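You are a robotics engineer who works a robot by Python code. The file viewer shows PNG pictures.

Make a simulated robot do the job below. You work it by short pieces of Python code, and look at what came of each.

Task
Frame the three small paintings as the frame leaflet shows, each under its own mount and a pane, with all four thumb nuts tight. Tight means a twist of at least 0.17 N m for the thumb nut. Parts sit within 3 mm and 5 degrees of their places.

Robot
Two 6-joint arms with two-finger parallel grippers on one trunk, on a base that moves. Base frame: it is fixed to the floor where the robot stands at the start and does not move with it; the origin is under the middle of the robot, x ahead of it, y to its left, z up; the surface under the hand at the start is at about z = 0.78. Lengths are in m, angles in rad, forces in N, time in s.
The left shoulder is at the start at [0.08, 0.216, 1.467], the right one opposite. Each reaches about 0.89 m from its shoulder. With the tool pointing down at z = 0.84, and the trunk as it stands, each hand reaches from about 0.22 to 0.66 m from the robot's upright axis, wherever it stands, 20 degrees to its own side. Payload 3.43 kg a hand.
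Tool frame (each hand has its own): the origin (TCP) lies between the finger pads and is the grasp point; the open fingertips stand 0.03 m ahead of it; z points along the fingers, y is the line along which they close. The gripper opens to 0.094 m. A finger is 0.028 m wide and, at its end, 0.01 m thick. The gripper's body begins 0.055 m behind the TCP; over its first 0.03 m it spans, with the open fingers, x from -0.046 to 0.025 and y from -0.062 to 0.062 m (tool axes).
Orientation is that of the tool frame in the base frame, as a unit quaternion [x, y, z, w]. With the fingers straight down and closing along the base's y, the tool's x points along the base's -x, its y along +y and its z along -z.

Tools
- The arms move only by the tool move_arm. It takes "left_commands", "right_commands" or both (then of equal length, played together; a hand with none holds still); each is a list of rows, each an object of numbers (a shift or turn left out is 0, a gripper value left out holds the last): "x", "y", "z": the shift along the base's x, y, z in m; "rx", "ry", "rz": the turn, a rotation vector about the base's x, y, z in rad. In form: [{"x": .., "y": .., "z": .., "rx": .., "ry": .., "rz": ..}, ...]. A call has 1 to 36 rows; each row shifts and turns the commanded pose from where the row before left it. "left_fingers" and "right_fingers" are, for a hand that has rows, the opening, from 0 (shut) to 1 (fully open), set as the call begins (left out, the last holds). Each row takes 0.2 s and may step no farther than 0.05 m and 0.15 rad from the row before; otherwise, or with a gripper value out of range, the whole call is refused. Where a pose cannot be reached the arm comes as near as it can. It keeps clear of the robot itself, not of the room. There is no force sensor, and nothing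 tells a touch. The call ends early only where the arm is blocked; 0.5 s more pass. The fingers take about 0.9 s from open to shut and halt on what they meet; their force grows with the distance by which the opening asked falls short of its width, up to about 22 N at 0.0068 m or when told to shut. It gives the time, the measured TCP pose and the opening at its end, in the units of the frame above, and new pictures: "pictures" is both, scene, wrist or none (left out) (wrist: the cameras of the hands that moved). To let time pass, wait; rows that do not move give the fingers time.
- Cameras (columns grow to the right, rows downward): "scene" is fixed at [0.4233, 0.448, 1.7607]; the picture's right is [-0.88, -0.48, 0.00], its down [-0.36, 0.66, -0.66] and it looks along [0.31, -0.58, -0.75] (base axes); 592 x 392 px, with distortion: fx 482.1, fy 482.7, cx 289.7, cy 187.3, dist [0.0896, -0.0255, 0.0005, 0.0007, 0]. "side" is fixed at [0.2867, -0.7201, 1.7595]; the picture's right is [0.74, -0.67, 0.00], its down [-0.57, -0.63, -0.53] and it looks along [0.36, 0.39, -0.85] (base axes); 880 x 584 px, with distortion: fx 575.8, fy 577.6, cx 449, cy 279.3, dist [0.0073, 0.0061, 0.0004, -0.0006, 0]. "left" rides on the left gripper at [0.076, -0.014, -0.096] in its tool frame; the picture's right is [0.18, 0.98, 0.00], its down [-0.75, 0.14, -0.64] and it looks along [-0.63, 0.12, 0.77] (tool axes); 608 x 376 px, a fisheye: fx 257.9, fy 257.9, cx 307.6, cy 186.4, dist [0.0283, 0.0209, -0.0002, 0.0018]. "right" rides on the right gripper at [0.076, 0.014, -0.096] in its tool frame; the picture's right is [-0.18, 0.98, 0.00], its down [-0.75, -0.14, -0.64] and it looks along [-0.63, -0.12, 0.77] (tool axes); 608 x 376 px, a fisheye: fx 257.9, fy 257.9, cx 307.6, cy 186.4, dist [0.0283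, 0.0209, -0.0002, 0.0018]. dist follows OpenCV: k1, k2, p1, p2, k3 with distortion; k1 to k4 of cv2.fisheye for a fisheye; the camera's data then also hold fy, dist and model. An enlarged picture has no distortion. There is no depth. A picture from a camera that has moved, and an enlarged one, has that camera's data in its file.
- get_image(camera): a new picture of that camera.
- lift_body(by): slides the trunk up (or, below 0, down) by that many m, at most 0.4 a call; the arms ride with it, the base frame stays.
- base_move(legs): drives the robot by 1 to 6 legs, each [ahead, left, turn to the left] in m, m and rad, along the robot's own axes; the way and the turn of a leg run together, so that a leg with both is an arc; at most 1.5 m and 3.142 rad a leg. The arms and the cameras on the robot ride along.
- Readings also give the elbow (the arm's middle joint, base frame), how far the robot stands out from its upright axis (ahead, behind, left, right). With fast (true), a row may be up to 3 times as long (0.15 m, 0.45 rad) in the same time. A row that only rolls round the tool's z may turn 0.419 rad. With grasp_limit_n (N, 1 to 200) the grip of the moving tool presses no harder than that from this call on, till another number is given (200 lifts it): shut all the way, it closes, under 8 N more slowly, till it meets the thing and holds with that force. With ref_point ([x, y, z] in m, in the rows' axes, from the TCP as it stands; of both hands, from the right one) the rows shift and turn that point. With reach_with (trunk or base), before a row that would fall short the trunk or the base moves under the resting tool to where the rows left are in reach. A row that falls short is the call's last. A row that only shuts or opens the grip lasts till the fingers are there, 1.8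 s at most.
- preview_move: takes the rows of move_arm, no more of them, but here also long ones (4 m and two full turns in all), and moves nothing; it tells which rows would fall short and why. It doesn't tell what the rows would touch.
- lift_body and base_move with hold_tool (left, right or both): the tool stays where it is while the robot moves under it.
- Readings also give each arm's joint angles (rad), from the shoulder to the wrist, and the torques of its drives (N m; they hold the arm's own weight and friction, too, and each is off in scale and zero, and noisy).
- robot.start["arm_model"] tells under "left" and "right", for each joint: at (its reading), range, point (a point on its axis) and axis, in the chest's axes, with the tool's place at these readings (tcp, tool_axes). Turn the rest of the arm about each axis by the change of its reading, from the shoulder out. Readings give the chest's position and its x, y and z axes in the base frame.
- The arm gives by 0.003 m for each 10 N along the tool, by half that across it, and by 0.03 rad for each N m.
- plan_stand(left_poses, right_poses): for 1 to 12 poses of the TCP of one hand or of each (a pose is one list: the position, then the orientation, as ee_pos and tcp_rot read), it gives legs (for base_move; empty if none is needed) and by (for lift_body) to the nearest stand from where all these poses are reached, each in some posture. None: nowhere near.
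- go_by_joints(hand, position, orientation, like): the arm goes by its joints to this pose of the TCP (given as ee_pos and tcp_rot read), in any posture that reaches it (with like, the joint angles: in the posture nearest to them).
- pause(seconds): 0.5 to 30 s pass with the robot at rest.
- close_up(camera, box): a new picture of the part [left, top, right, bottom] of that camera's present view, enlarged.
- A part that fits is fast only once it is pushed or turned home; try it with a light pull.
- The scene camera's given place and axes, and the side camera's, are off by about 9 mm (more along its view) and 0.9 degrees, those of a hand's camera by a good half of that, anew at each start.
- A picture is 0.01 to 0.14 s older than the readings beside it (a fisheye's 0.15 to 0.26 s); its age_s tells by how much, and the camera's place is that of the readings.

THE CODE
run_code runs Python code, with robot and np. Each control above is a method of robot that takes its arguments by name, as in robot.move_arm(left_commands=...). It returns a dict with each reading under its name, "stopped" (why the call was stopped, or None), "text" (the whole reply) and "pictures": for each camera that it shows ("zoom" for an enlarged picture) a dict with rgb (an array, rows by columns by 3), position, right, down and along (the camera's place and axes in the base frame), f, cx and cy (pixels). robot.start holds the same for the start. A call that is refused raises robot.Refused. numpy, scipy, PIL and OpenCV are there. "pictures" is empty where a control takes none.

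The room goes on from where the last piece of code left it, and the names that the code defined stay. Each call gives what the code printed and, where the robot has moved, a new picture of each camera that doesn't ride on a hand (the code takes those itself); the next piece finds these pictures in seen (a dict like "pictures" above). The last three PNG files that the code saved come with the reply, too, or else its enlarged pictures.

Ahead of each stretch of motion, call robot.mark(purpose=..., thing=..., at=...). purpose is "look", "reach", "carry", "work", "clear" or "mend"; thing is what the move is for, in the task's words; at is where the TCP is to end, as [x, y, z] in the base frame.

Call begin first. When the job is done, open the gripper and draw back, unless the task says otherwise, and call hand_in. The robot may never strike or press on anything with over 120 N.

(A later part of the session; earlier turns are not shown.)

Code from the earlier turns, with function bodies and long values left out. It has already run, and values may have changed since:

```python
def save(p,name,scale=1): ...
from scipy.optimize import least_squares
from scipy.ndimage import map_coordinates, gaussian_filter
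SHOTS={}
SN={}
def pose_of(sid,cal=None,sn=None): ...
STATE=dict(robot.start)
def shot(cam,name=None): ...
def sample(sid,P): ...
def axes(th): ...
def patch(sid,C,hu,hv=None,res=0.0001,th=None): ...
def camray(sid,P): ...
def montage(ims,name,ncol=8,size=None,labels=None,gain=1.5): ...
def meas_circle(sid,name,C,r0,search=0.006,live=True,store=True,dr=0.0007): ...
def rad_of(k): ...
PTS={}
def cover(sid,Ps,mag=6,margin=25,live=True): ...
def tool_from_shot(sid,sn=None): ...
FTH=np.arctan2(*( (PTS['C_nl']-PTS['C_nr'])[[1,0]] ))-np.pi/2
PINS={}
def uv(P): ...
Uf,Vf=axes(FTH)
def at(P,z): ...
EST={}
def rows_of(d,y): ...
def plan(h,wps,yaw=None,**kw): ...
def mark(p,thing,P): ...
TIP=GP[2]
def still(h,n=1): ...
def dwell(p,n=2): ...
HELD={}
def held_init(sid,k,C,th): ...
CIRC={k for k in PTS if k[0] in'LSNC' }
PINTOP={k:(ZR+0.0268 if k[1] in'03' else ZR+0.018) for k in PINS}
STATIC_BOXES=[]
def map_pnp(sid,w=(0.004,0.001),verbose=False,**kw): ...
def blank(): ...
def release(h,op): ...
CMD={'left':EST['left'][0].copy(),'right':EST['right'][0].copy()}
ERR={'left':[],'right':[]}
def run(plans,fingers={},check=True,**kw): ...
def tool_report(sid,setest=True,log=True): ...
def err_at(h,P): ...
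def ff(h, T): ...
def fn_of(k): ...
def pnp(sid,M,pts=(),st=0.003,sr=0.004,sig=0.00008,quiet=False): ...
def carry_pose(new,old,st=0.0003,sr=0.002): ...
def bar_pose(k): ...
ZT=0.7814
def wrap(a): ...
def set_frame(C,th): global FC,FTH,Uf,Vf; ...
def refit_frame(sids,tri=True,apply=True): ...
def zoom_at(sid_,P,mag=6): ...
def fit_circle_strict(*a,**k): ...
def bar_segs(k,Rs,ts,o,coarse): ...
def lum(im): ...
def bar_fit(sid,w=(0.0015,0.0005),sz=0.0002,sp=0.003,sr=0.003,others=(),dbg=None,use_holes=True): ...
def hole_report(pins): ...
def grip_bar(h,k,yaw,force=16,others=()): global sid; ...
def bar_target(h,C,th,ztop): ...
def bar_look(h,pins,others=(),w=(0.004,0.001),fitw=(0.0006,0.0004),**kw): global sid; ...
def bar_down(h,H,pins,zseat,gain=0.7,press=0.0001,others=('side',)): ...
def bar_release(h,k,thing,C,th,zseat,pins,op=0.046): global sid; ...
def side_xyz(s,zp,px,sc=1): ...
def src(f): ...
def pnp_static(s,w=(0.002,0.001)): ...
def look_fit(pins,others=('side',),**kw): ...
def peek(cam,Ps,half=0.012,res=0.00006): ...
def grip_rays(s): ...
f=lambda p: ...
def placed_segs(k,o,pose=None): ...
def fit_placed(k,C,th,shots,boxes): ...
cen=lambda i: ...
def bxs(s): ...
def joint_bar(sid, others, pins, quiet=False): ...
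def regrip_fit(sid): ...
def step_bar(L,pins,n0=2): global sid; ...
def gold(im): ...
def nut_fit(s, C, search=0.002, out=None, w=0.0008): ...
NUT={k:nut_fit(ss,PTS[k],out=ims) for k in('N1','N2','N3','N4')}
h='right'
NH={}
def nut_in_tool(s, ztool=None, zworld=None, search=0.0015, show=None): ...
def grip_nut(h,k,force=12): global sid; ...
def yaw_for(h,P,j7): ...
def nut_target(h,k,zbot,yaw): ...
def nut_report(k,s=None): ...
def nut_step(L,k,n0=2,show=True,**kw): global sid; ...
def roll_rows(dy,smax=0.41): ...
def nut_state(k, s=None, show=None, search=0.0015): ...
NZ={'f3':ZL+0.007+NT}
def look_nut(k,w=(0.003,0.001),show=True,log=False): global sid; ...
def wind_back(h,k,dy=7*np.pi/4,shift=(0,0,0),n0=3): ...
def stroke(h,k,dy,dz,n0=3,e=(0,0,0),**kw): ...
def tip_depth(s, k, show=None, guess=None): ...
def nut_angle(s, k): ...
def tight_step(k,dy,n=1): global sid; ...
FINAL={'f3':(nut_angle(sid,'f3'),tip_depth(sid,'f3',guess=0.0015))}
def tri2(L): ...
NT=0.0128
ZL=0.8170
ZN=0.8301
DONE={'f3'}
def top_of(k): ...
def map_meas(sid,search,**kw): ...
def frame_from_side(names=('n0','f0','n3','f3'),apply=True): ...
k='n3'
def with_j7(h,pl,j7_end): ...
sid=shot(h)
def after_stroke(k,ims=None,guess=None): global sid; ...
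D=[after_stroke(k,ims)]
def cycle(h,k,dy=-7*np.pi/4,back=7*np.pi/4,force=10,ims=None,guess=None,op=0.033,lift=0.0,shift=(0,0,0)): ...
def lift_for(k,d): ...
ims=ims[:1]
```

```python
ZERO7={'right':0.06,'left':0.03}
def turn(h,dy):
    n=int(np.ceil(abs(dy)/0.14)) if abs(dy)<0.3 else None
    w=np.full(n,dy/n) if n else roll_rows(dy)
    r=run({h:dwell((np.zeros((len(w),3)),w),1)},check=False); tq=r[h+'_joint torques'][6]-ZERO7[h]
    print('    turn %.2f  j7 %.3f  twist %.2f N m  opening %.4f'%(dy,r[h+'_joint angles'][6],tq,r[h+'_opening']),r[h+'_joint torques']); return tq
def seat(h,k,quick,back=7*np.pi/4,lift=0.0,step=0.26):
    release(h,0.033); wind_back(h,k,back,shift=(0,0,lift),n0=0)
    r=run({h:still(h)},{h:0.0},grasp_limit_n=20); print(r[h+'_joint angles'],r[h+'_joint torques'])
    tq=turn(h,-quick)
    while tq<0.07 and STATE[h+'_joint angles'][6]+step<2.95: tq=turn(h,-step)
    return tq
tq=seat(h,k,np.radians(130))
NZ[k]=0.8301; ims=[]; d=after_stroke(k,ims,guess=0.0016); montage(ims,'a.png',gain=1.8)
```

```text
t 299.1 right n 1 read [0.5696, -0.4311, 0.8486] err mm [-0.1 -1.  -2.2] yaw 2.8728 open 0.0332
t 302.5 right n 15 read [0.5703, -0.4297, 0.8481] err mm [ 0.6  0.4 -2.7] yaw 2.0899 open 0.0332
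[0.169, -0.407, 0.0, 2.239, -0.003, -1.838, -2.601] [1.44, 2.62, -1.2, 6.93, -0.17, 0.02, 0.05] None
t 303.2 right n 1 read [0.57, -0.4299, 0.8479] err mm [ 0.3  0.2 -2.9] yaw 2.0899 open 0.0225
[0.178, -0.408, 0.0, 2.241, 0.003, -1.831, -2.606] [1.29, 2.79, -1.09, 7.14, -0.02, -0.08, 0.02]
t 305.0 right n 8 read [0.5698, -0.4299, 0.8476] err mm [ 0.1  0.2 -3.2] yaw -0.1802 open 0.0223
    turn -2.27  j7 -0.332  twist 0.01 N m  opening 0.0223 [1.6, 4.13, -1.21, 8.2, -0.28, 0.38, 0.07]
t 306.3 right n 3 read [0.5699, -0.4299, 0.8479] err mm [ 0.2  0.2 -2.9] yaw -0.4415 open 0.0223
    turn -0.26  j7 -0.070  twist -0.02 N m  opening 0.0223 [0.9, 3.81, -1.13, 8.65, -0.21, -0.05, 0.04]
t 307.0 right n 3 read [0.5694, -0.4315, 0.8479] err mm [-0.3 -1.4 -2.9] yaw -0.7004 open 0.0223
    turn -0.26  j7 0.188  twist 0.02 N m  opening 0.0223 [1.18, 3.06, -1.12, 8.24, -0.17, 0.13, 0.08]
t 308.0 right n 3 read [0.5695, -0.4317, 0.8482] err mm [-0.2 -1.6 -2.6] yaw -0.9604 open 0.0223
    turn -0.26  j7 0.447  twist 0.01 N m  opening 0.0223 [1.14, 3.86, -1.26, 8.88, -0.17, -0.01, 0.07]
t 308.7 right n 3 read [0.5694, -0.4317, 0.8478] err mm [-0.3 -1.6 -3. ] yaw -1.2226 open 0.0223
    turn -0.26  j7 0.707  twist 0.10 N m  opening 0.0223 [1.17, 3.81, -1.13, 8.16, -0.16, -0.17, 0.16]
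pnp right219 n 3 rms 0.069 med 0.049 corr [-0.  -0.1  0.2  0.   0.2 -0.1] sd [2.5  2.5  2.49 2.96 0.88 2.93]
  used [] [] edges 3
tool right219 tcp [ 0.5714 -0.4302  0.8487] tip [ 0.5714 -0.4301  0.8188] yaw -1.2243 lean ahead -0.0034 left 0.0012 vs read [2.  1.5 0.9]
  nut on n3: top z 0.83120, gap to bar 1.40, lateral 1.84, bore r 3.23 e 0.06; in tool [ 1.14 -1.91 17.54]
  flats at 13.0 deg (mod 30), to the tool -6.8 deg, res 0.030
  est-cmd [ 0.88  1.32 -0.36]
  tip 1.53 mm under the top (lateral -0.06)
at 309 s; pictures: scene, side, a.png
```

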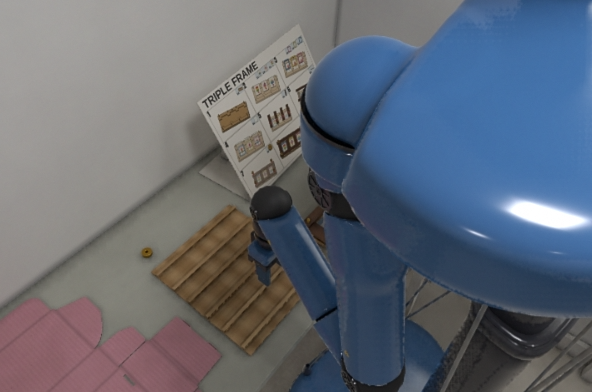

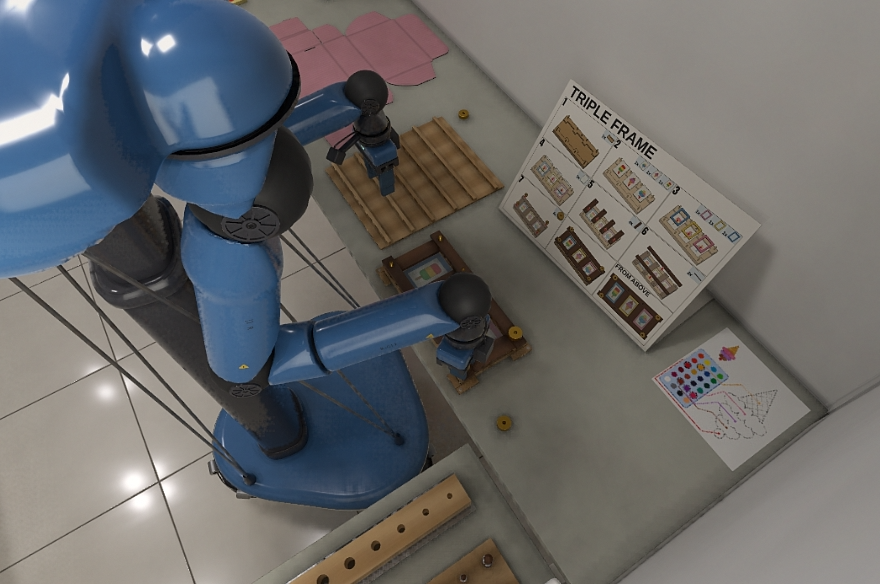

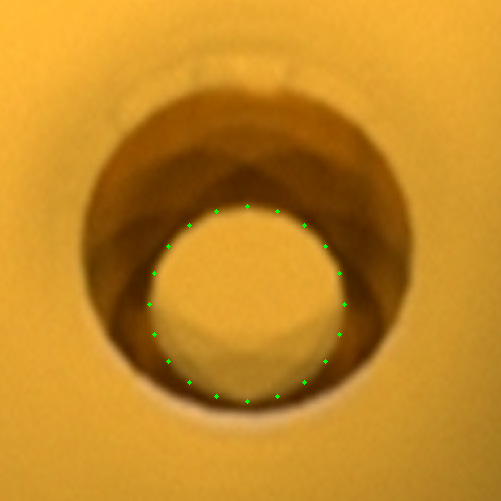

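```python
def tighten(h,tq,goal=0.28,slope=0.65):
    for i in range(5):
        dy=float(np.clip((goal-tq)/slope*0.85,0.04,0.24)); tq=turn(h,-dy)
        if tq>=goal-0.02 or STATE[h+'_opening']>0.0232: break
    return tq
tq=tighten(h,tq)
sid=shot(h); zoom_at(sid,at(PINS[k],ZN)); NZ[k]=ZN
def rough(s,k):
    # fix the view on the nut itself when no landmark shows
    X=meas_circle(s,'n',at(PINS[k],ZN),0.0033,0.003,store=False,dr=0.0003)[0]; SN[s]=SN.get(s,np.zeros(6))+np.r_[0,0,0,at(PINS[k],ZN)-X]
rough(sid,k); nut_angle(sid,k); blank()
```

```text
t 309.4 right n 3 read [0.5695, -0.4317, 0.848] err mm [-1.9 -1.6 -0.7] yaw -1.4520 open 0.0223
    turn -0.24  j7 0.937  twist 0.15 N m  opening 0.0223 [1.24, 3.71, -1.14, 8.08, -0.19, -0.03, 0.21]
t 310.1 right n 3 read [0.5691, -0.4322, 0.8485] err mm [-2.3 -2.1 -0.2] yaw -1.6203 open 0.0224
    turn -0.17  j7 1.107  twist 0.26 N m  opening 0.0224 [1.33, 4.0, -1.17, 8.35, -0.16, 0.06, 0.32]
  flats at 19.5 deg (mod 30), to the tool -7.6 deg, res 0.022
at 310 s; pictures: scene, side, z.png
```

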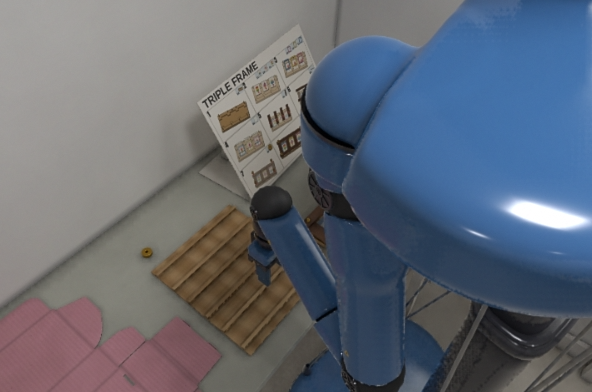

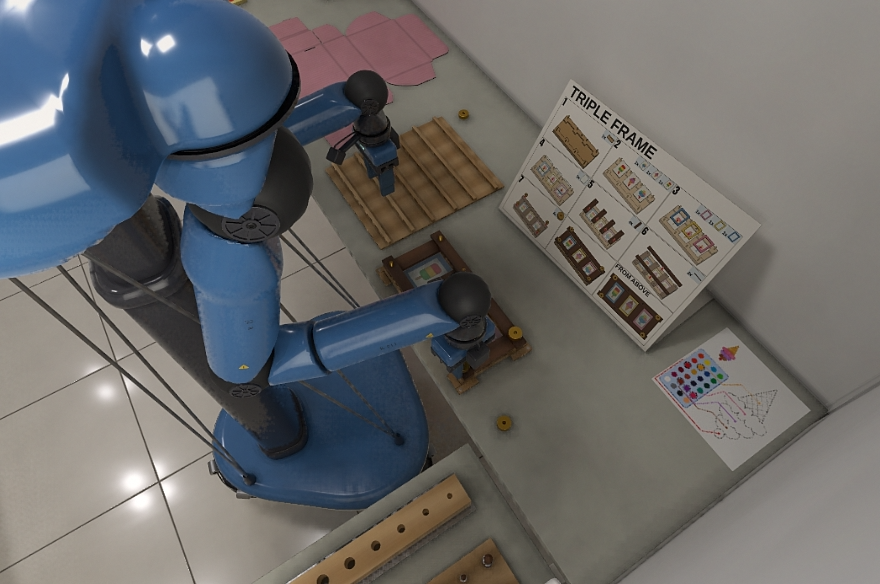

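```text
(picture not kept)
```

```python
tq=turn(h,-0.09)
sid=shot(h); zoom_at(sid,at(PINS[k],ZN)); rough(sid,k); nut_angle(sid,k)
j7a=STATE[h+'_joint angles'][6]
if tq>0.24:
    mark('clear','thumb nut',EST[h][0])
    r=release(h,0.036); print(r[h+'_joint angles'],r[h+'_joint torques'],'wrist sprang',r[h+'_joint angles'][6]-j7a)
    sid=shot(h); zoom_at(sid,at(PINS[k],ZN)); rough(sid,k); FINAL[k]=(nut_angle(sid,k),tip_depth(sid,k,guess=0.0015)); tool_report(sid,log=False); print(CMD[h],EST[h])
save(SHOTS[sid]['pic'],'a.png',2)
```

```text
t 310.6 right n 2 read [0.5687, -0.431, 0.8469] err mm [-2.7 -0.9 -1.8] yaw -1.7081 open 0.0224
    turn -0.09  j7 1.197  twist 0.31 N m  opening 0.0224 [0.87, 3.57, -1.25, 8.37, -0.03, 0.13, 0.37]
  flats at 15.3 deg (mod 30), to the tool -6.9 deg, res 0.018
t 311.9 right n 1 read [0.5701, -0.4302, 0.8487] err mm [-1.3 -0.1 -0. ] yaw -1.7165 open 0.0365
[0.168, -0.41, 0.0, 2.241, -0.002, -1.833, 1.21] [0.74, 2.12, -1.07, 7.19, -0.14, -0.01, 0.09] wrist sprang 0.0129999999999999
  flats at 16.4 deg (mod 30), to the tool -5.2 deg, res 0.027
  tip 1.53 mm under the top (lateral 0.02)
tool right222 tcp [ 0.5697 -0.4309  0.8486] tip [ 0.5696 -0.4309  0.8187] yaw -1.7180 lean ahead 0.0012 left -0.0038 vs read [-0.4 -0.7 -0.1]
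[ 0.5705 -0.4314  0.8491] [array([ 0.5696, -0.4309,  0.8486]), np.float64(-1.7180116511427654)]
at 312 s; pictures: scene, side, a.png
```

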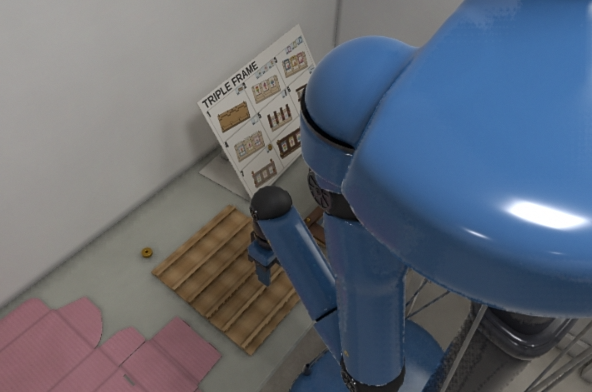

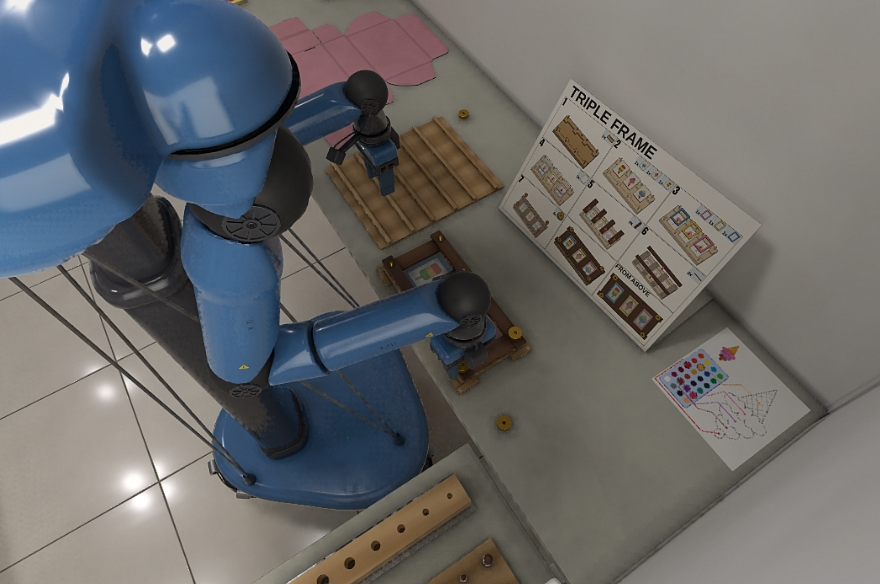

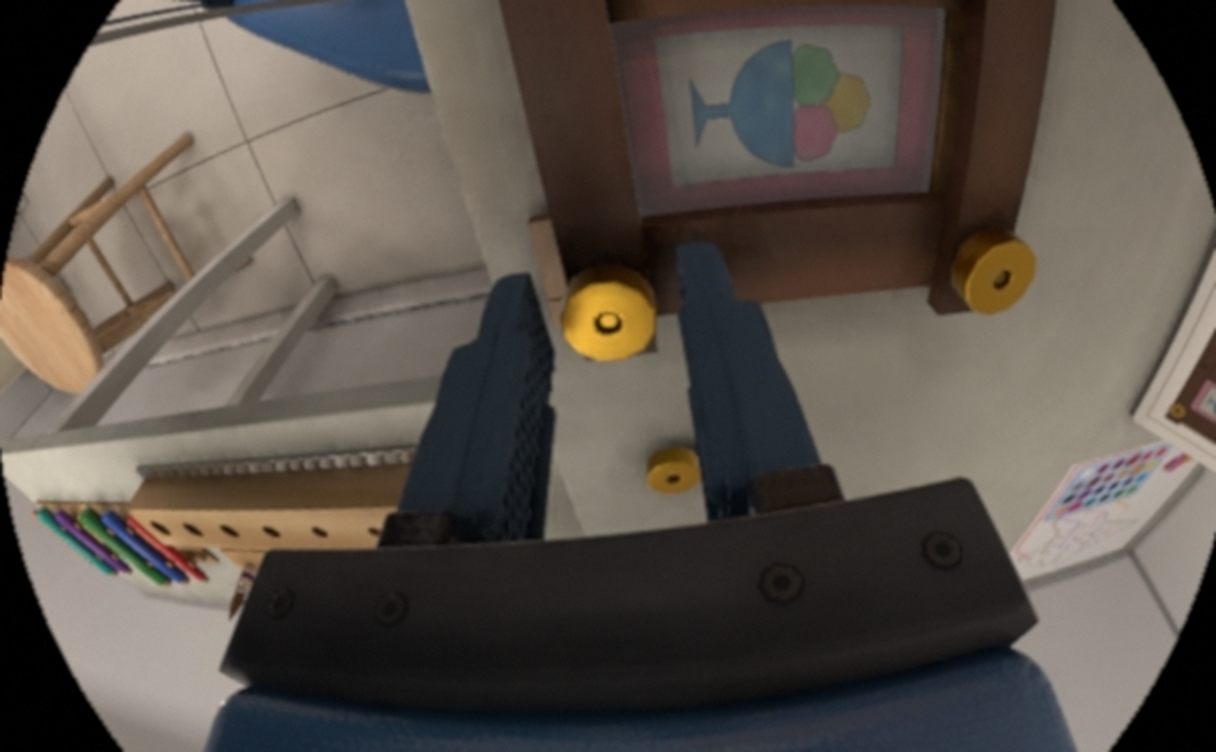

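```python
DONE.add('n3'); BUSY=None; STATIC_BOXES.append((PINS['n3'].copy(),0,0.0125,0.0125,ZL,0.8295)); STATIC_BOXES[-2]=STATIC_BOXES[-2][:5]+(0.8295,)
frame_from_side()
map_pnp(sid,w=(0.002,0.001)); tool_report(sid,log=False); print(EST[h][0]-CMD[h], err_at(h,EST[h][0]))
cN,aN=NUT['N3']; yN=aN+2*np.pi/6; p0=EST[h][0].copy()
G=ff(h,at(cN,ZT+0.0035+TIP)); G[2]=ZT+0.0033+TIP; print(G,yN,uv(G),err_at(h,G))
mark('reach','thumb nut',G)
d,_=plan(h,[at(p0,0.872),at(G,0.872),G],None,rad=[(0.010,0.02),(0.04,0.035)],s0=0.005,s1=0.002,smax=0.022)
n=len(d); w=np.zeros(n); m=n-3; w[:m]=np.minimum(1,np.minimum(np.arange(1,m+1),np.arange(m,0,-1))/2.2); w*=(yN-EST[h][1])/w.sum()
pl=dwell((d,w)); Q=p0+np.cumsum(pl[0],0); print(np.c_[[uv(q) for q in Q],Q[:,2]-TIP,pl[1]].round(3))
```

```text
frame ['n0', 'f0', 'f3'] shift u 0.18 v -0.08 mm, turn 0.0007, res [ 0.04 -0.16 -0.02 -0.14 -0.02  0.3 ]
pnp right222 n 6 rms 0.008 med 0.004 corr [-0.7 -1.1 -0.8 -0.2 -1.3  2.3] sd [0.88 1.19 0.7  0.08 0.09 0.14]
  used [] ['N3', 'Tf3', 'Tn3'] edges 0
tool right222 tcp [ 0.5705 -0.4295  0.8509] tip [ 0.5704 -0.4296  0.8209] yaw -1.7188 lean ahead 0.0017 left -0.0026 vs read [0.4 0.7 2.2]
[-0.0001  0.0018  0.0018] [-0.0008  0.0015  0.0025]
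[ 0.561  -0.5441  0.8147] 1.2237396088865446 [ 0.6524 -0.4303] [-0.0007  0.0017  0.0019]
[[ 0.64  -0.316  0.828  0.173]
 [ 0.641 -0.321  0.84   0.346]
 [ 0.643 -0.342  0.842  0.381]
 [ 0.645 -0.363  0.842  0.381]
 [ 0.648 -0.385  0.842  0.381]
 [ 0.65  -0.406  0.84   0.381]
 [ 0.652 -0.424  0.83   0.381]
 [ 0.652 -0.43   0.811  0.346]
 [ 0.652 -0.43   0.799  0.173]
 [ 0.652 -0.43   0.792  0.   ]
 [ 0.652 -0.43   0.787  0.   ]
 [ 0.652 -0.43   0.785  0.   ]
 [ 0.652 -0.43   0.785  0.   ]
 [ 0.652 -0.43   0.785  0.   ]]
at 312 s; pictures: 2698_zoom.png, 2699_zoom.png, 2700_zoom.png
```

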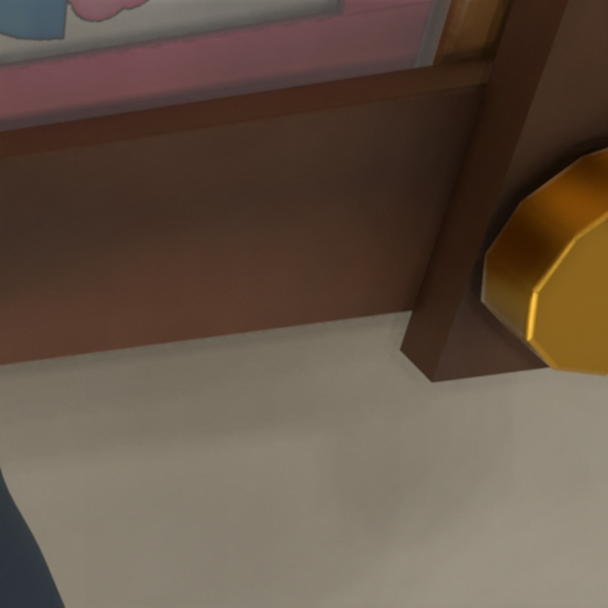

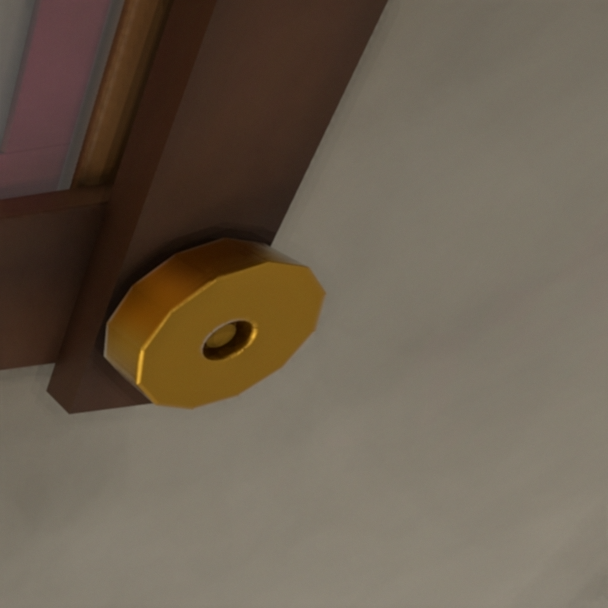

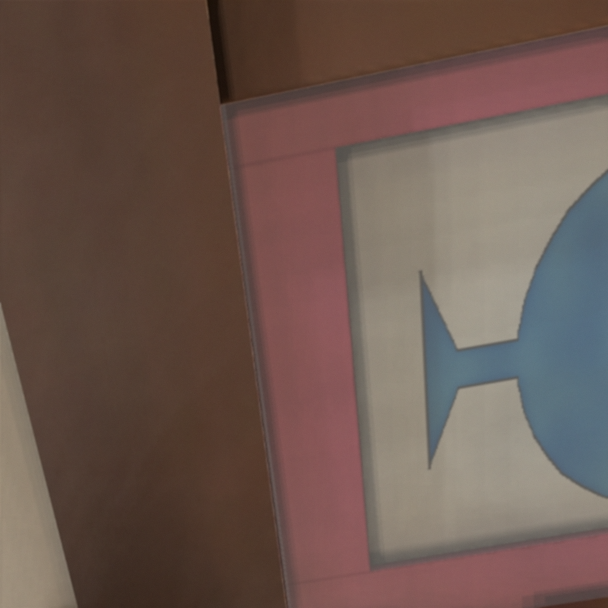

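```python
r=run({h:pl},fast=True)
sid=shot(h); map_pnp(sid); tool_report(sid); print((EST[h][0]-cN)@np.array(axes(yN)).T*1e3, r['right_joint angles'],ERR[h][-1])
save(SHOTS[sid]['pic'],'a.png',2)
```

```text
t 314.8 right n 14 read [0.5594, -0.5461, 0.813] err mm [-1.6 -2.  -1.7] yaw 1.2270 open 0.0365
pnp right224 n 2 rms 0.000 med 0.000 corr [ 0.   0.   0.  -1.1  0.8  0.1] sd [2.5  2.5  2.5  0.88 1.55 2.49]
  used [] ['N3'] edges 0
tool right224 tcp [ 0.5609 -0.5444  0.8122] tip [ 0.5608 -0.5444  0.7823] yaw 1.2256 lean ahead 0.0011 left 0.0025 vs read [ 1.5  1.7 -0.8]
[-0.0112 -0.4492] [0.565, -0.22, 0.0, 1.983, 0.002, -1.765, -2.133] (array([ 0.5608, -0.5444,  0.8122]), array([-0.0003,  0.0015, -0.0006]))
at 315 s; pictures: scene, side, a.png
```

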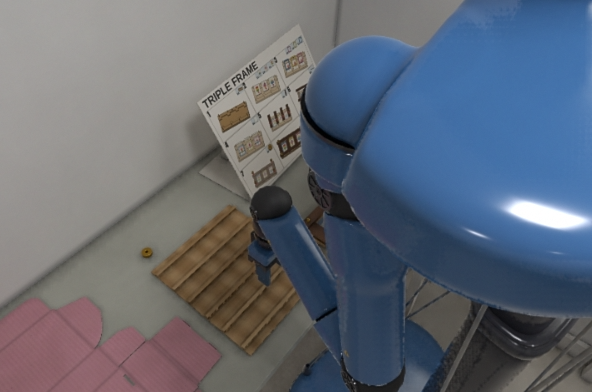

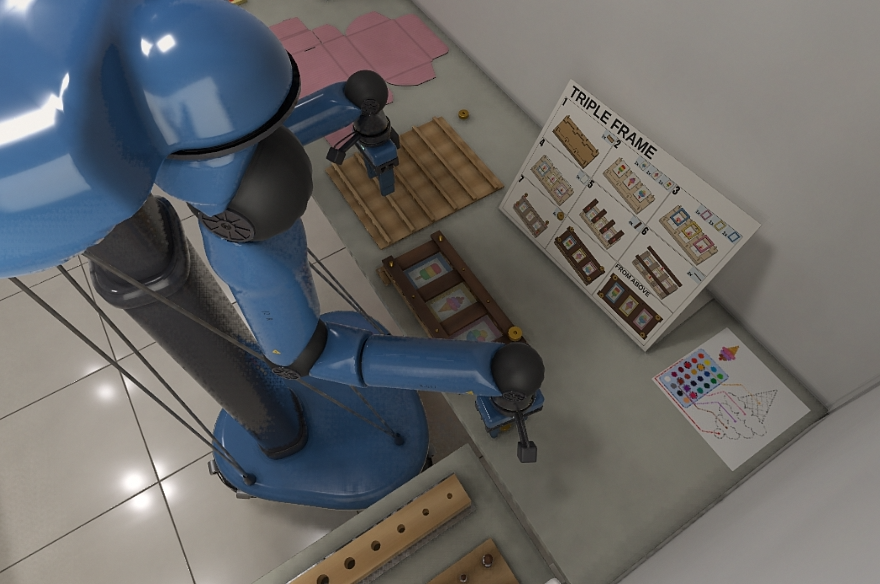

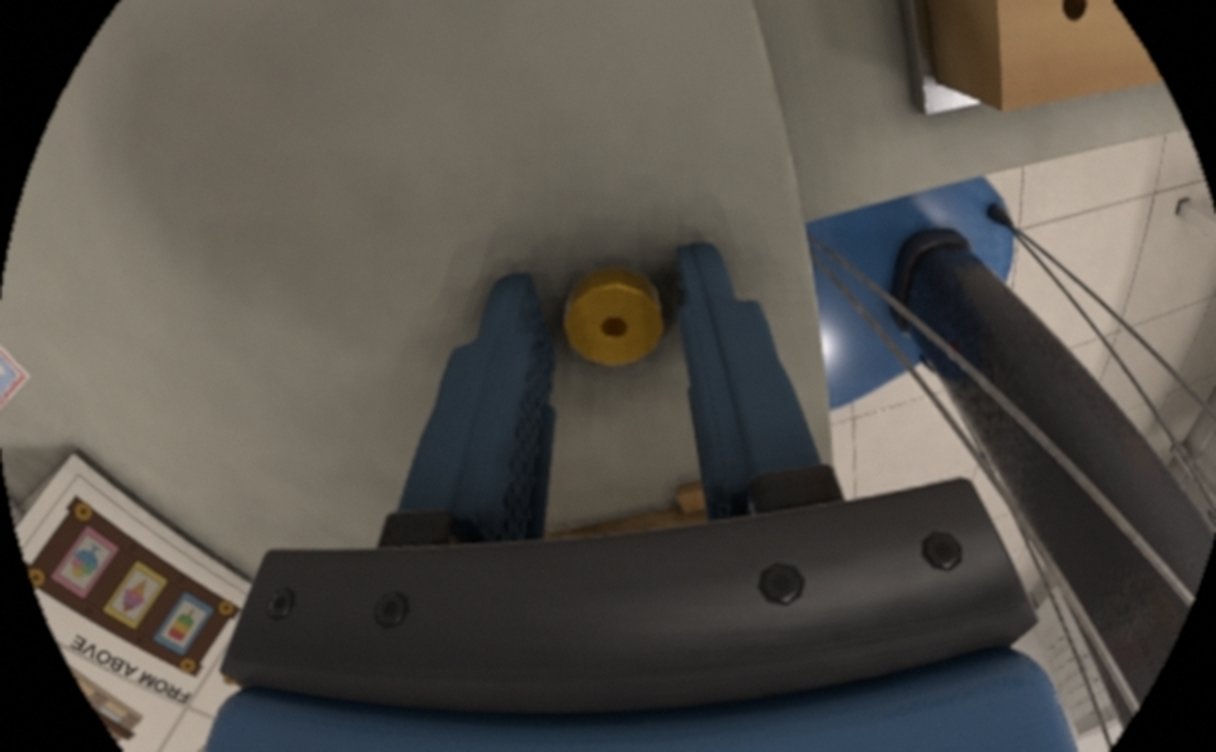

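```python
def nut_size(s,C,span=1.75):
    X,r_,e_,v=meas_circle(s,'n',C,0.0033,0.0015,store=False,dr=0.0003); o=pose_of(s)[1]
    a0=np.arctan2(*(X-o)[1::-1]); an=a0+np.linspace(-span,span,200); rr=np.arange(0.0112,0.0134,0.00002)
    P=X+rr[None,:,None]*np.stack([np.cos(an),np.sin(an),0*an],1)[:,None,:]; cover(s,[P[i,-1] for i in(0,50,100,150,199)],margin=5)
    im=sample(s,P); g=np.gradient(gaussian_filter(gold(im),(0.7,3)),axis=1); R_=rr[g.argmin(1)]
    b=min((least_squares(lambda x:(x[0]/np.cos((an-x[1]+np.pi/12)%(np.pi/6)-np.pi/12)+x[2]*np.sin(an-a0)+x[3]*np.cos(an-a0)-R_)*1e4,[0.0121,p,0,0],loss='cauchy',f_scale=0.3,x_scale=[1e-3,0.1,1e-3,1e-3]) for p in np.arange(6)*np.pi/36),key=lambda s:s.cost)
    print(s,'apothem %.3f off %.3f %.3f res %.3f bore %.3f; tool z %.4f'%(b.x[0]*1e3,b.x[2]*1e3,b.x[3]*1e3,np.median(np.abs(b.fun))*0.1,r_*1e3,tool_from_shot(s)[1][2])); return b.x[0]
for s,kk in(('right181','N1'),('right182','N1'),('right207','N2'),(sid,'N3')): nut_size(s,PTS[kk])
blank()
```

```text
right181 apothem 12.034 off -0.045 -0.207 res 0.022 bore 3.310; tool z 0.8145
right182 apothem 12.051 off -0.039 -0.240 res 0.020 bore 3.306; tool z 0.8144
right207 apothem 12.084 off 0.029 -0.266 res 0.039 bore 3.299; tool z 0.8127
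right224 apothem 12.080 off -0.027 -0.426 res 0.048 bore 3.272; tool z 0.8122
at 315 s; pictures: z.png
```

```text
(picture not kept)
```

```python
old=sid; r=run({h:still(h)},{h:0.0},grasp_limit_n=12); CIRC.discard('N3'); NH.pop(h,None)
sid=shot(h); carry_pose(sid,old,0.0003,0.002); SN[sid][5]+=0.0002; tool_report(sid,log=False)
ims=[]; NH[h]=nut_in_tool(sid,zworld=0.7938,show=ims); montage(ims,'a.png',gain=1.8)
R,t=tool_from_shot(sid); HELD.clear(); HELD.update(hand=h,dims=(0.012,0.012,NT)); held_init(sid,'N3',t+R@NH[h],EST[h][1])
frame_from_side()
k='n0'
y0_=yaw_for(h,PINS[k],-2.93); T=nut_target(h,k,PINTOP[k]+0.0035,y0_); zT=T[2]; T=ff(h,T); T[2]=zT; p0=EST[h][0].copy(); print(y0_,T,err_at(h,T))
pl=dwell(plan(h,[at(p0,0.875),at(T,0.875),T],y0_,rad=[(0.035,0.04),(0.04,0.010)],s0=0.006,s1=0.002,yspan=(0.06,0.93)))
Q=p0+np.cumsum(pl[0],0); Y=EST[h][1]+np.cumsum(pl[1]); print(np.c_[[uv(q) for q in Q],Q[:,2]-0.0315,[yaw_for(h,q,y) for q,y in zip(Q,Y)]].round(3))
rows=rows_of(*pl)+[dict(z=-0.012)]+[dict(rz=-0.97)]*6
print(robot.preview_move(right_commands=rows)['text'][:600])
```

```text
t 316.0 right n 1 read [0.5594, -0.5461, 0.8125] err mm [-1.4 -1.7  0.3] yaw 1.2270 open 0.0235
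tool right225 tcp [ 0.5609 -0.5444  0.8124] tip [ 0.5608 -0.5444  0.7825] yaw 1.2256 lean ahead 0.0011 left 0.0025 vs read [ 1.5  1.7 -0.1]
  nut in tool [-0.46  0.01 18.65] r 3.29 e 0.03
frame ['n0', 'f0'] shift u -0.08 v 0.13 mm, turn -0.0003, res [ 0.05 -0.01 -0.05  0.01]
3.5116921037053492 [ 0.6143 -0.1812  0.8633] [-0.0017  0.0009  0.0017]
[[ 0.652 -0.431  0.79  -2.124]
 [ 0.652 -0.431  0.807 -2.126]
 [ 0.652 -0.421  0.834 -2.216]
 [ 0.651 -0.398  0.843 -2.277]
 [ 0.65  -0.375  0.844 -2.336]
 [ 0.649 -0.355  0.844 -2.395]
 [ 0.648 -0.337  0.844 -2.453]
 [ 0.648 -0.319  0.844 -2.509]
 [ 0.647 -0.301  0.844 -2.563]
 [ 0.646 -0.284  0.844 -2.615]
 [ 0.646 -0.268  0.844 -2.665]
 [ 0.645 -0.251  0.844 -2.713]
 [ 0.644 -0.234  0.844 -2.76 ]
 [ 0.643 -0.216  0.844 -2.805]
 [ 0.643 -0.198  0.844 -2.849]
 [ 0.642 -0.179  0.844 -2.891]
 [ 0.641 -0.158  0.844 -2.932]
 [ 0.64  -0.134  0.844 -2.969]
 [ 0.639 -0.106  0.844 -2.997]
 [ 0.638 -0.085  0.843 -2.994]
 [ 0.638 -0.073  0.841 -2.957]
 [ 0.637 -0.066  0.838 -2.938]
 [ 0.637 -0.064  0.834 -2.931]
 [ 0.637 -0.064  0.832 -2.931]
 [ 0.637 -0.064  0.832 -2.931]
 [ 0.637 -0.064  0.832 -2.931]]
every row is in reach
at 316 s; pictures: scene, side, a.png
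```

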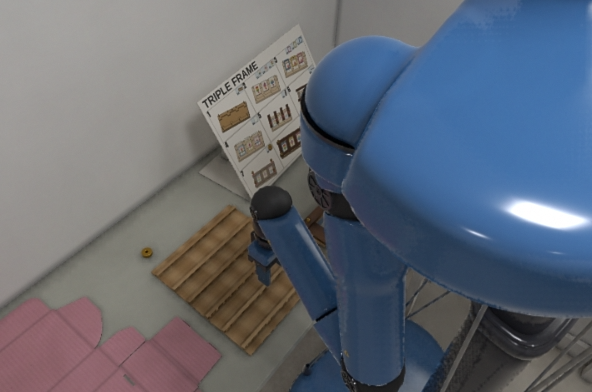

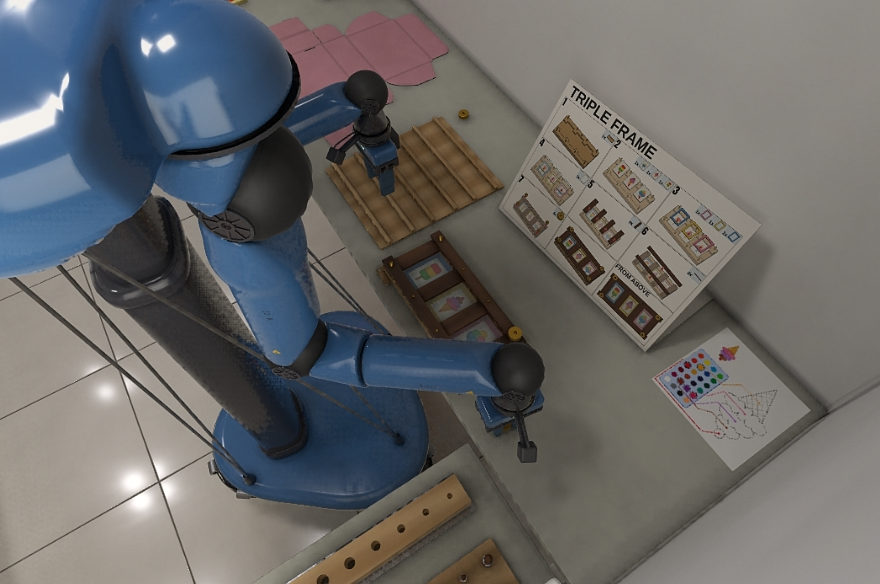

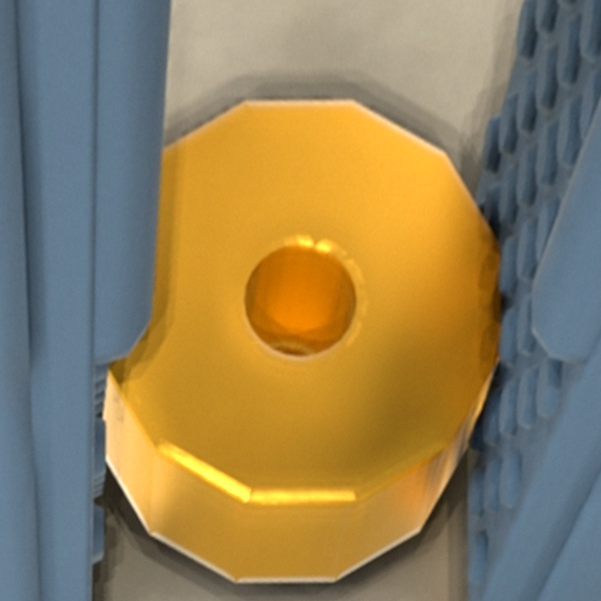

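```python
BUSY=k
pl=dwell(plan(h,[at(p0,0.875),at(T,0.875),T],y0_,rad=[(0.035,0.04),(0.04,0.010)],s0=0.006,s1=0.002,yspan=(0.06,0.985)))
Q=p0+np.cumsum(pl[0],0); Y=EST[h][1]+np.cumsum(pl[1]); print(min(yaw_for(h,q,y) for q,y in zip(Q,Y)))
mark('carry','thumb nut',at(T,ZN+0.02))
r=run({h:pl}); print(r[h+'_joint angles'],r[h+'_joint torques'])
sid=shot(h); map_pnp(sid,verbose=True); tool_report(sid); e=nut_report(k)
save(SHOTS[sid]['pic'],'a.png',2)
sl=shot('left'); save(SHOTS[sl]['pic'],'c.png',2)
```

```text
-2.9362872935287054
t 321.1 right n 25 read [0.6133, -0.1806, 0.862] err mm [-1.   0.6 -1.3] yaw -2.7735 open 0.0235
[-0.927, -0.218, 0.0, 2.14, -0.003, -1.925, -2.925] [0.94, 5.47, -1.19, 7.45, -0.16, -0.05, 0.07]
pnp right227 n 10 rms 0.090 med 0.098 corr [-1.6 -0.2  0.2 -0.8 -1.8  0.7] sd [2.95 2.12 1.84 0.31 0.23 0.53]
  used [] ['Tf1', 'Tn2'] edges 6
[ 0.11  0.12  0.12  0.11  0.1   0.09  0.04  0.1  -0.02  0.08  0.  ]
tool right227 tcp [ 0.6141 -0.181   0.8635] tip [ 0.6141 -0.1811  0.8336] yaw -2.7735 lean ahead 0.0009 left 0.0055 vs read [ 0.8 -0.4  1.5]
  nut over n0: du 1.07 dv 0.82, underside 3.78 over the tip, 15.10 over the bar
at 321 s; pictures: scene, side, a.png, c.png
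```

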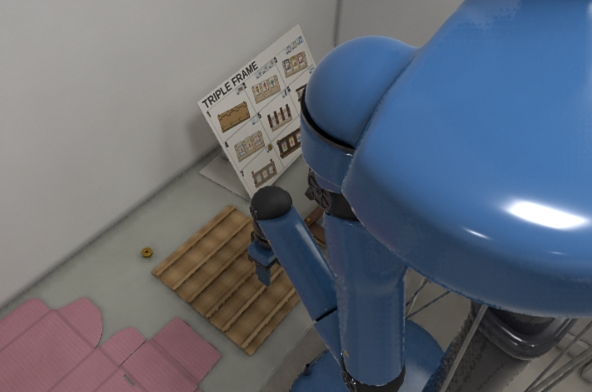

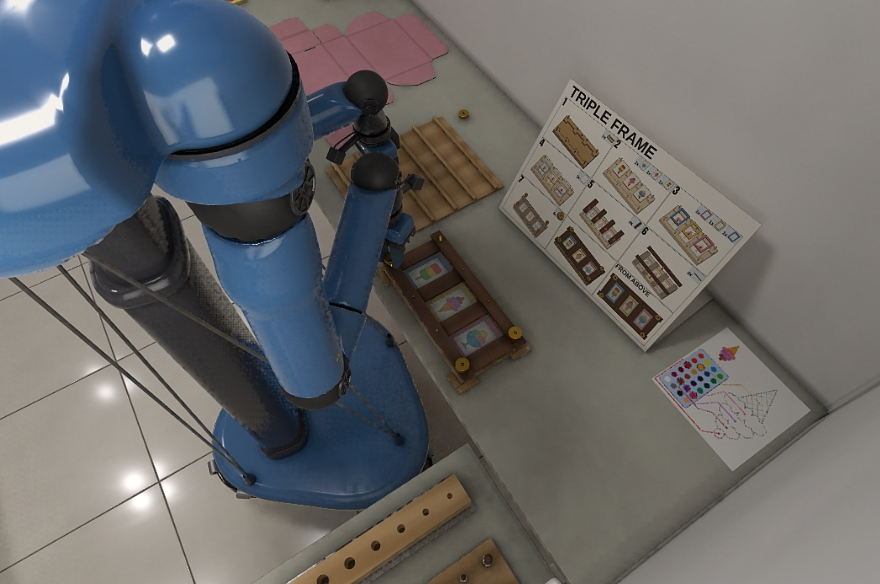

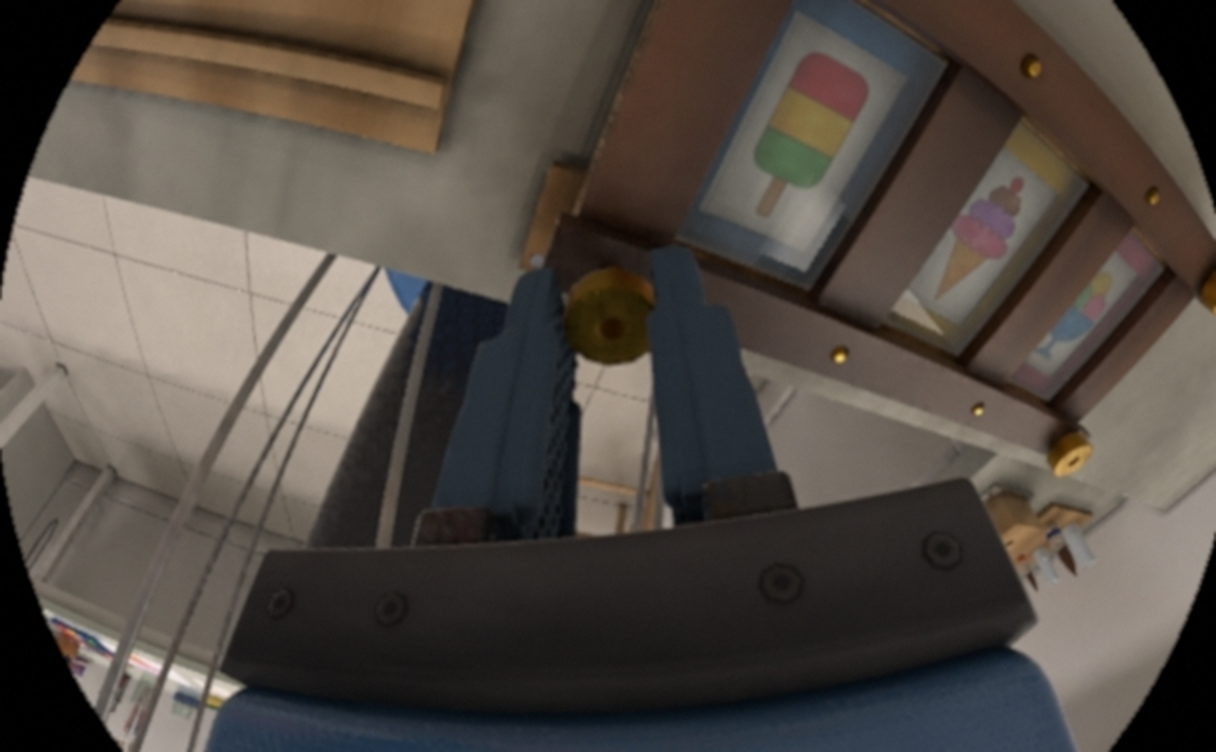

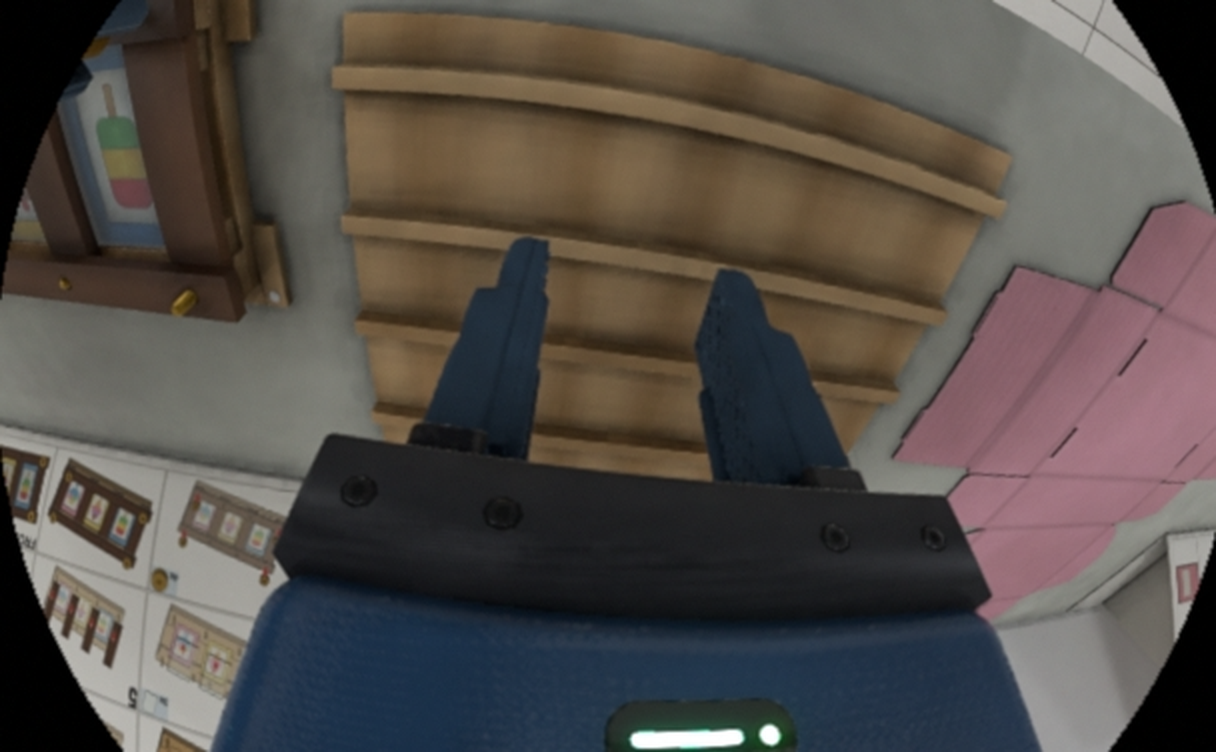

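```python
ss=frame_from_side(('f0','f1','n1','n2','f2','n3','f3'))
dbg=[]; OB=[]
for kk in('n1','n2','f1','f2','n3'):
    P,r0=top_of(kk); zoom_at(sid,P); keep=SHOTS[sid]['tiles']; SHOTS[sid]['tiles']=keep[-1:]
    X,r_,e_,v=meas_circle(sid,'t',P,r0,0.0012,store=False,dr=0.00035); SHOTS[sid]['tiles']=keep
    dbg.append((v,'%s r%.2f e%.2f'%(kk,r_*1e3,e_*1e3))); print(kk,np.round([(X-P)@Uf*1e3,(X-P)@Vf*1e3],2)); OB.append((kk,P,camray(sid,X)))
X,r_,e_,v=meas_circle(sid,'t',PTS['C_nl'],rad_of('C_nl'),0.0012,store=False); dbg.append((v,'Cnl r%.2f e%.2f'%(r_*1e3,e_*1e3))); print('C_nl',np.round([(X-PTS['C_nl'])@Uf*1e3,(X-PTS['C_nl'])@Vf*1e3],2)); OB.append(('C_nl',PTS['C_nl'],camray(sid,X)))
montage([d[0] for d in dbg],'b.png',6,(280,280),[d[1] for d in dbg],gain=1.3)
P=at(PINS['n0'],ZL); cover(ss,[P]); cover(sid,[P+0.02*Vf,P+0.02*Vf+0.01*Uf])
montage([patch(ss,P,0.028,res=0.0001,th=FTH)[0],patch(sid,P,0.028,res=0.0001,th=FTH)[0]],'a.png',gain=2)
```

```text
frame ['f0', 'f1', 'n1', 'n2', 'f2', 'n3', 'f3'] shift u 0.05 v -0.33 mm, turn 0.0008, res [-0.17 -0.2  -0.06 -0.03  0.13  0.06  0.11 -0.05 -0.05  0.01  0.08  0.09 -0.04  0.11]
n1 [0.17 0.4 ]
n2 [-0.12  0.59]
f1 [-0.05  0.41]
f2 [-0.09  0.21]
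n3 [-0.1   0.33]
C_nl [0.6  0.12]
at 321 s; pictures: b.png, a.png
```

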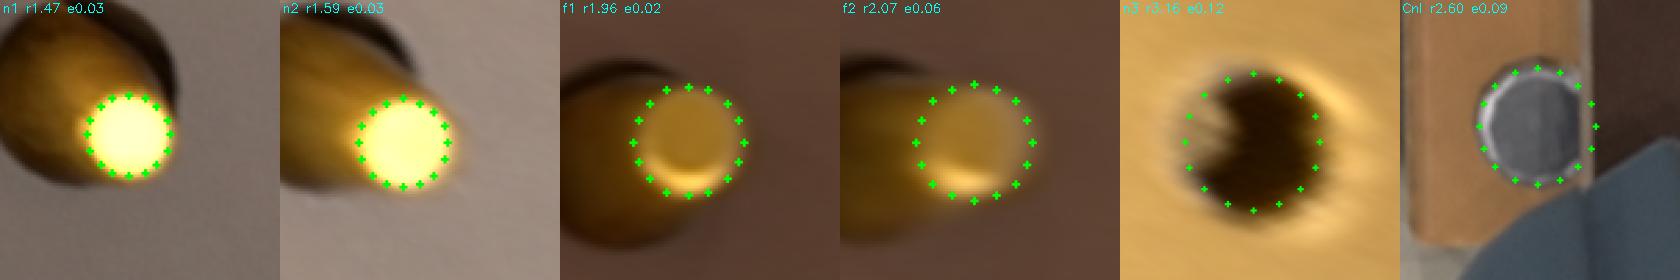

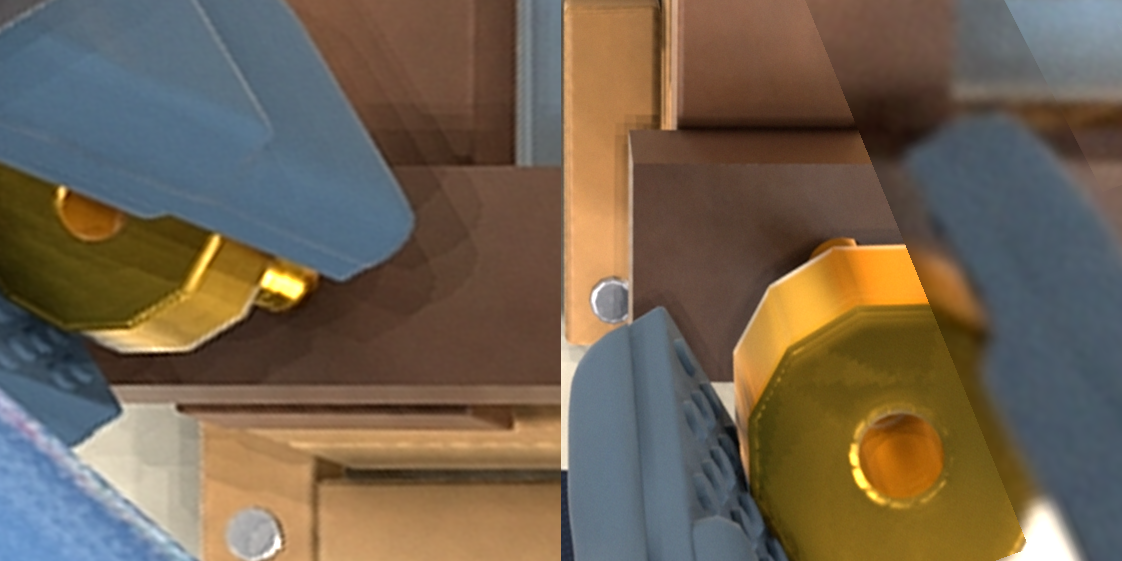

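```python
M,pts,tags=map_meas(sid,0.001)
print(np.round(pnp(sid,M,[(P,ry) for kk,P,ry in OB]),2)); tool_report(sid,log=False); e=nut_report(k)
R,t=tool_from_shot(sid); Pn=t+R@NH[h]
X,r_,e_,v=meas_circle(ss,'n',Pn,0.0033,0.001,store=False,dr=0.0003); print('side bore',r_,e_,np.round([(X-PINS[k])@Uf*1e3,(X-PINS[k])@Vf*1e3],2))
Y=tri2([(ss,X),(sid,Pn)]); print('tri',Y[2]-Pn[2],np.round([(Y-PINS[k])@Uf*1e3,(Y-PINS[k])@Vf*1e3],2))
montage([v],'b.png',1,(400,400))
```

```text
pnp right227 n 18 rms 0.099 med 0.067 corr [ 0.1 -0.2  1.9 -1.  -1.9  1.2] sd [0.61 0.89 0.69 0.13 0.07 0.11]
[ 0.16  0.15  0.13  0.11  0.08  0.07 -0.1  -0.01 -0.11  0.13  0.03  0.23  0.04  0.    0.04 -0.    0.05 -0.01  0.  ]
tool right227 tcp [ 0.6139 -0.1811  0.864 ] tip [ 0.6139 -0.1812  0.8341] yaw -2.7718 lean ahead 0.0004 left 0.0039 vs read [ 0.6 -0.5  2. ]
  nut over n0: du 0.91 dv 1.06, underside 4.29 over the tip, 15.60 over the bar
side bore 0.0031449040095074725 6.003743964661048e-05 [0.04 0.34]
tri -0.0008901537636355483 [0.28 0.89]
at 321 s; pictures: b.png
```

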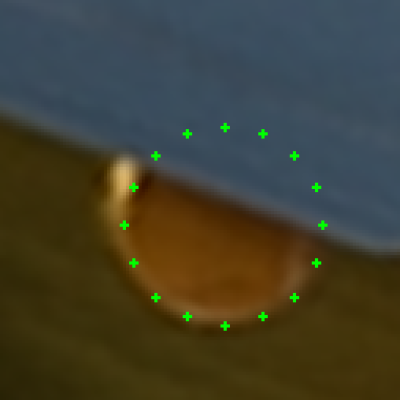

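```python
NH[h]=R.T@(Y+[0,0,0.00015]-t); NH[h]=nut_in_tool(sid); print(NH[h])
def pnp_tops(s,names,extra=()):
    OB=[]
    for kk in names:
        P,r0=(PTS[kk],rad_of(kk)) if kk.startswith('C_') else top_of(kk); zoom_at(s,P); keep=SHOTS[s]['tiles']; SHOTS[s]['tiles']=keep[-1:]
        X,r_,e_,v=meas_circle(s,'t',P,r0,0.0012,store=False,dr=0.00035); SHOTS[s]['tiles']=keep
        if e_<0.00013: OB.append((P,camray(s,X)))
    M,pts,tags=map_meas(s,0.001); print(np.round(pnp(s,M,OB),2)); tool_report(s,log=False)
def side_bore(k):
    ss=shot('side'); R,t=tool_from_shot(sid); Pn=t+R@NH[h]
    X,r_,e_,v=meas_circle(ss,'n',Pn,0.0033,0.001,store=False,dr=0.0003); print('  side bore r %.2f e %.2f'%(r_*1e3,e_*1e3),np.round([(X-PINS[k])@Uf*1e3,(X-PINS[k])@Vf*1e3],2)); return v
e=nut_step([[-0.3,-0.75,-1.2],[0,0,-0.8]],k,show=False)
pnp_tops(sid,('n1','n2','f1','f2','n3','C_nl')); e=nut_report(k); montage([side_bore(k)],'b.png',1,(400,400))
```

```text
nut in tool [-1.08 -0.09 19.39] r 3.38 e 0.04
[-0.0011 -0.0001  0.0194]
t 322.0 right n 4 read [0.6142, -0.1839, 0.8611] err mm [ 0.7 -2.  -0.9] yaw -2.7735 open 0.0235
[-0.923, -0.218, 0.0, 2.136, -0.003, -1.922, -2.929] [1.02, 5.67, -1.14, 7.31, -0.16, -0.08, 0.06] None
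pnp right230 n 12 rms 0.098 med 0.077 corr [-0.5 -2.3 -0.  -1.6 -2.5  0.4] sd [1.53 2.27 1.46 0.25 0.12 0.22]
  used [] ['Tf1', 'Tn1', 'Tn2'] edges 6
tool right230 tcp [ 0.6143 -0.182   0.8622] tip [ 0.6144 -0.1821  0.8322] yaw -2.7719 lean ahead -0.0000 left 0.0046 vs read [0.1 1.9 1.1]
cmd [-0.3  -0.75 -2.  ] 0.0000 got [ 0.63 -0.77 -1.83] -0.0002 est-cmd [0.23 1.28 0.53]
  nut in tool [-1.06 -0.08 19.39] r 3.37 e 0.05
  nut over n0: du 0.96 dv 0.06, underside 1.72 over the tip, 13.04 over the bar
pnp right230 n 16 rms 0.099 med 0.073 corr [ 0.7 -2.  -0.1 -1.6 -2.4  0.7] sd [1.16 1.4  0.75 0.14 0.1  0.12]
[ 0.15  0.14  0.14  0.12  0.09  0.07 -0.09 -0.   -0.05  0.2   0.05  0.15  0.05  0.01  0.03 -0.02  0.  ]
tool right230 tcp [ 0.6143 -0.1819  0.8625] tip [ 0.6144 -0.182   0.8325] yaw -2.7720 lean ahead -0.0002 left 0.0034 vs read [0.1 2.  1.4]
  nut over n0: du 0.93 dv 0.16, underside 2.01 over the tip, 13.32 over the bar
  side bore r 3.13 e 0.08 [1.01 0.29]
at 322 s; pictures: scene, side, b.png
```

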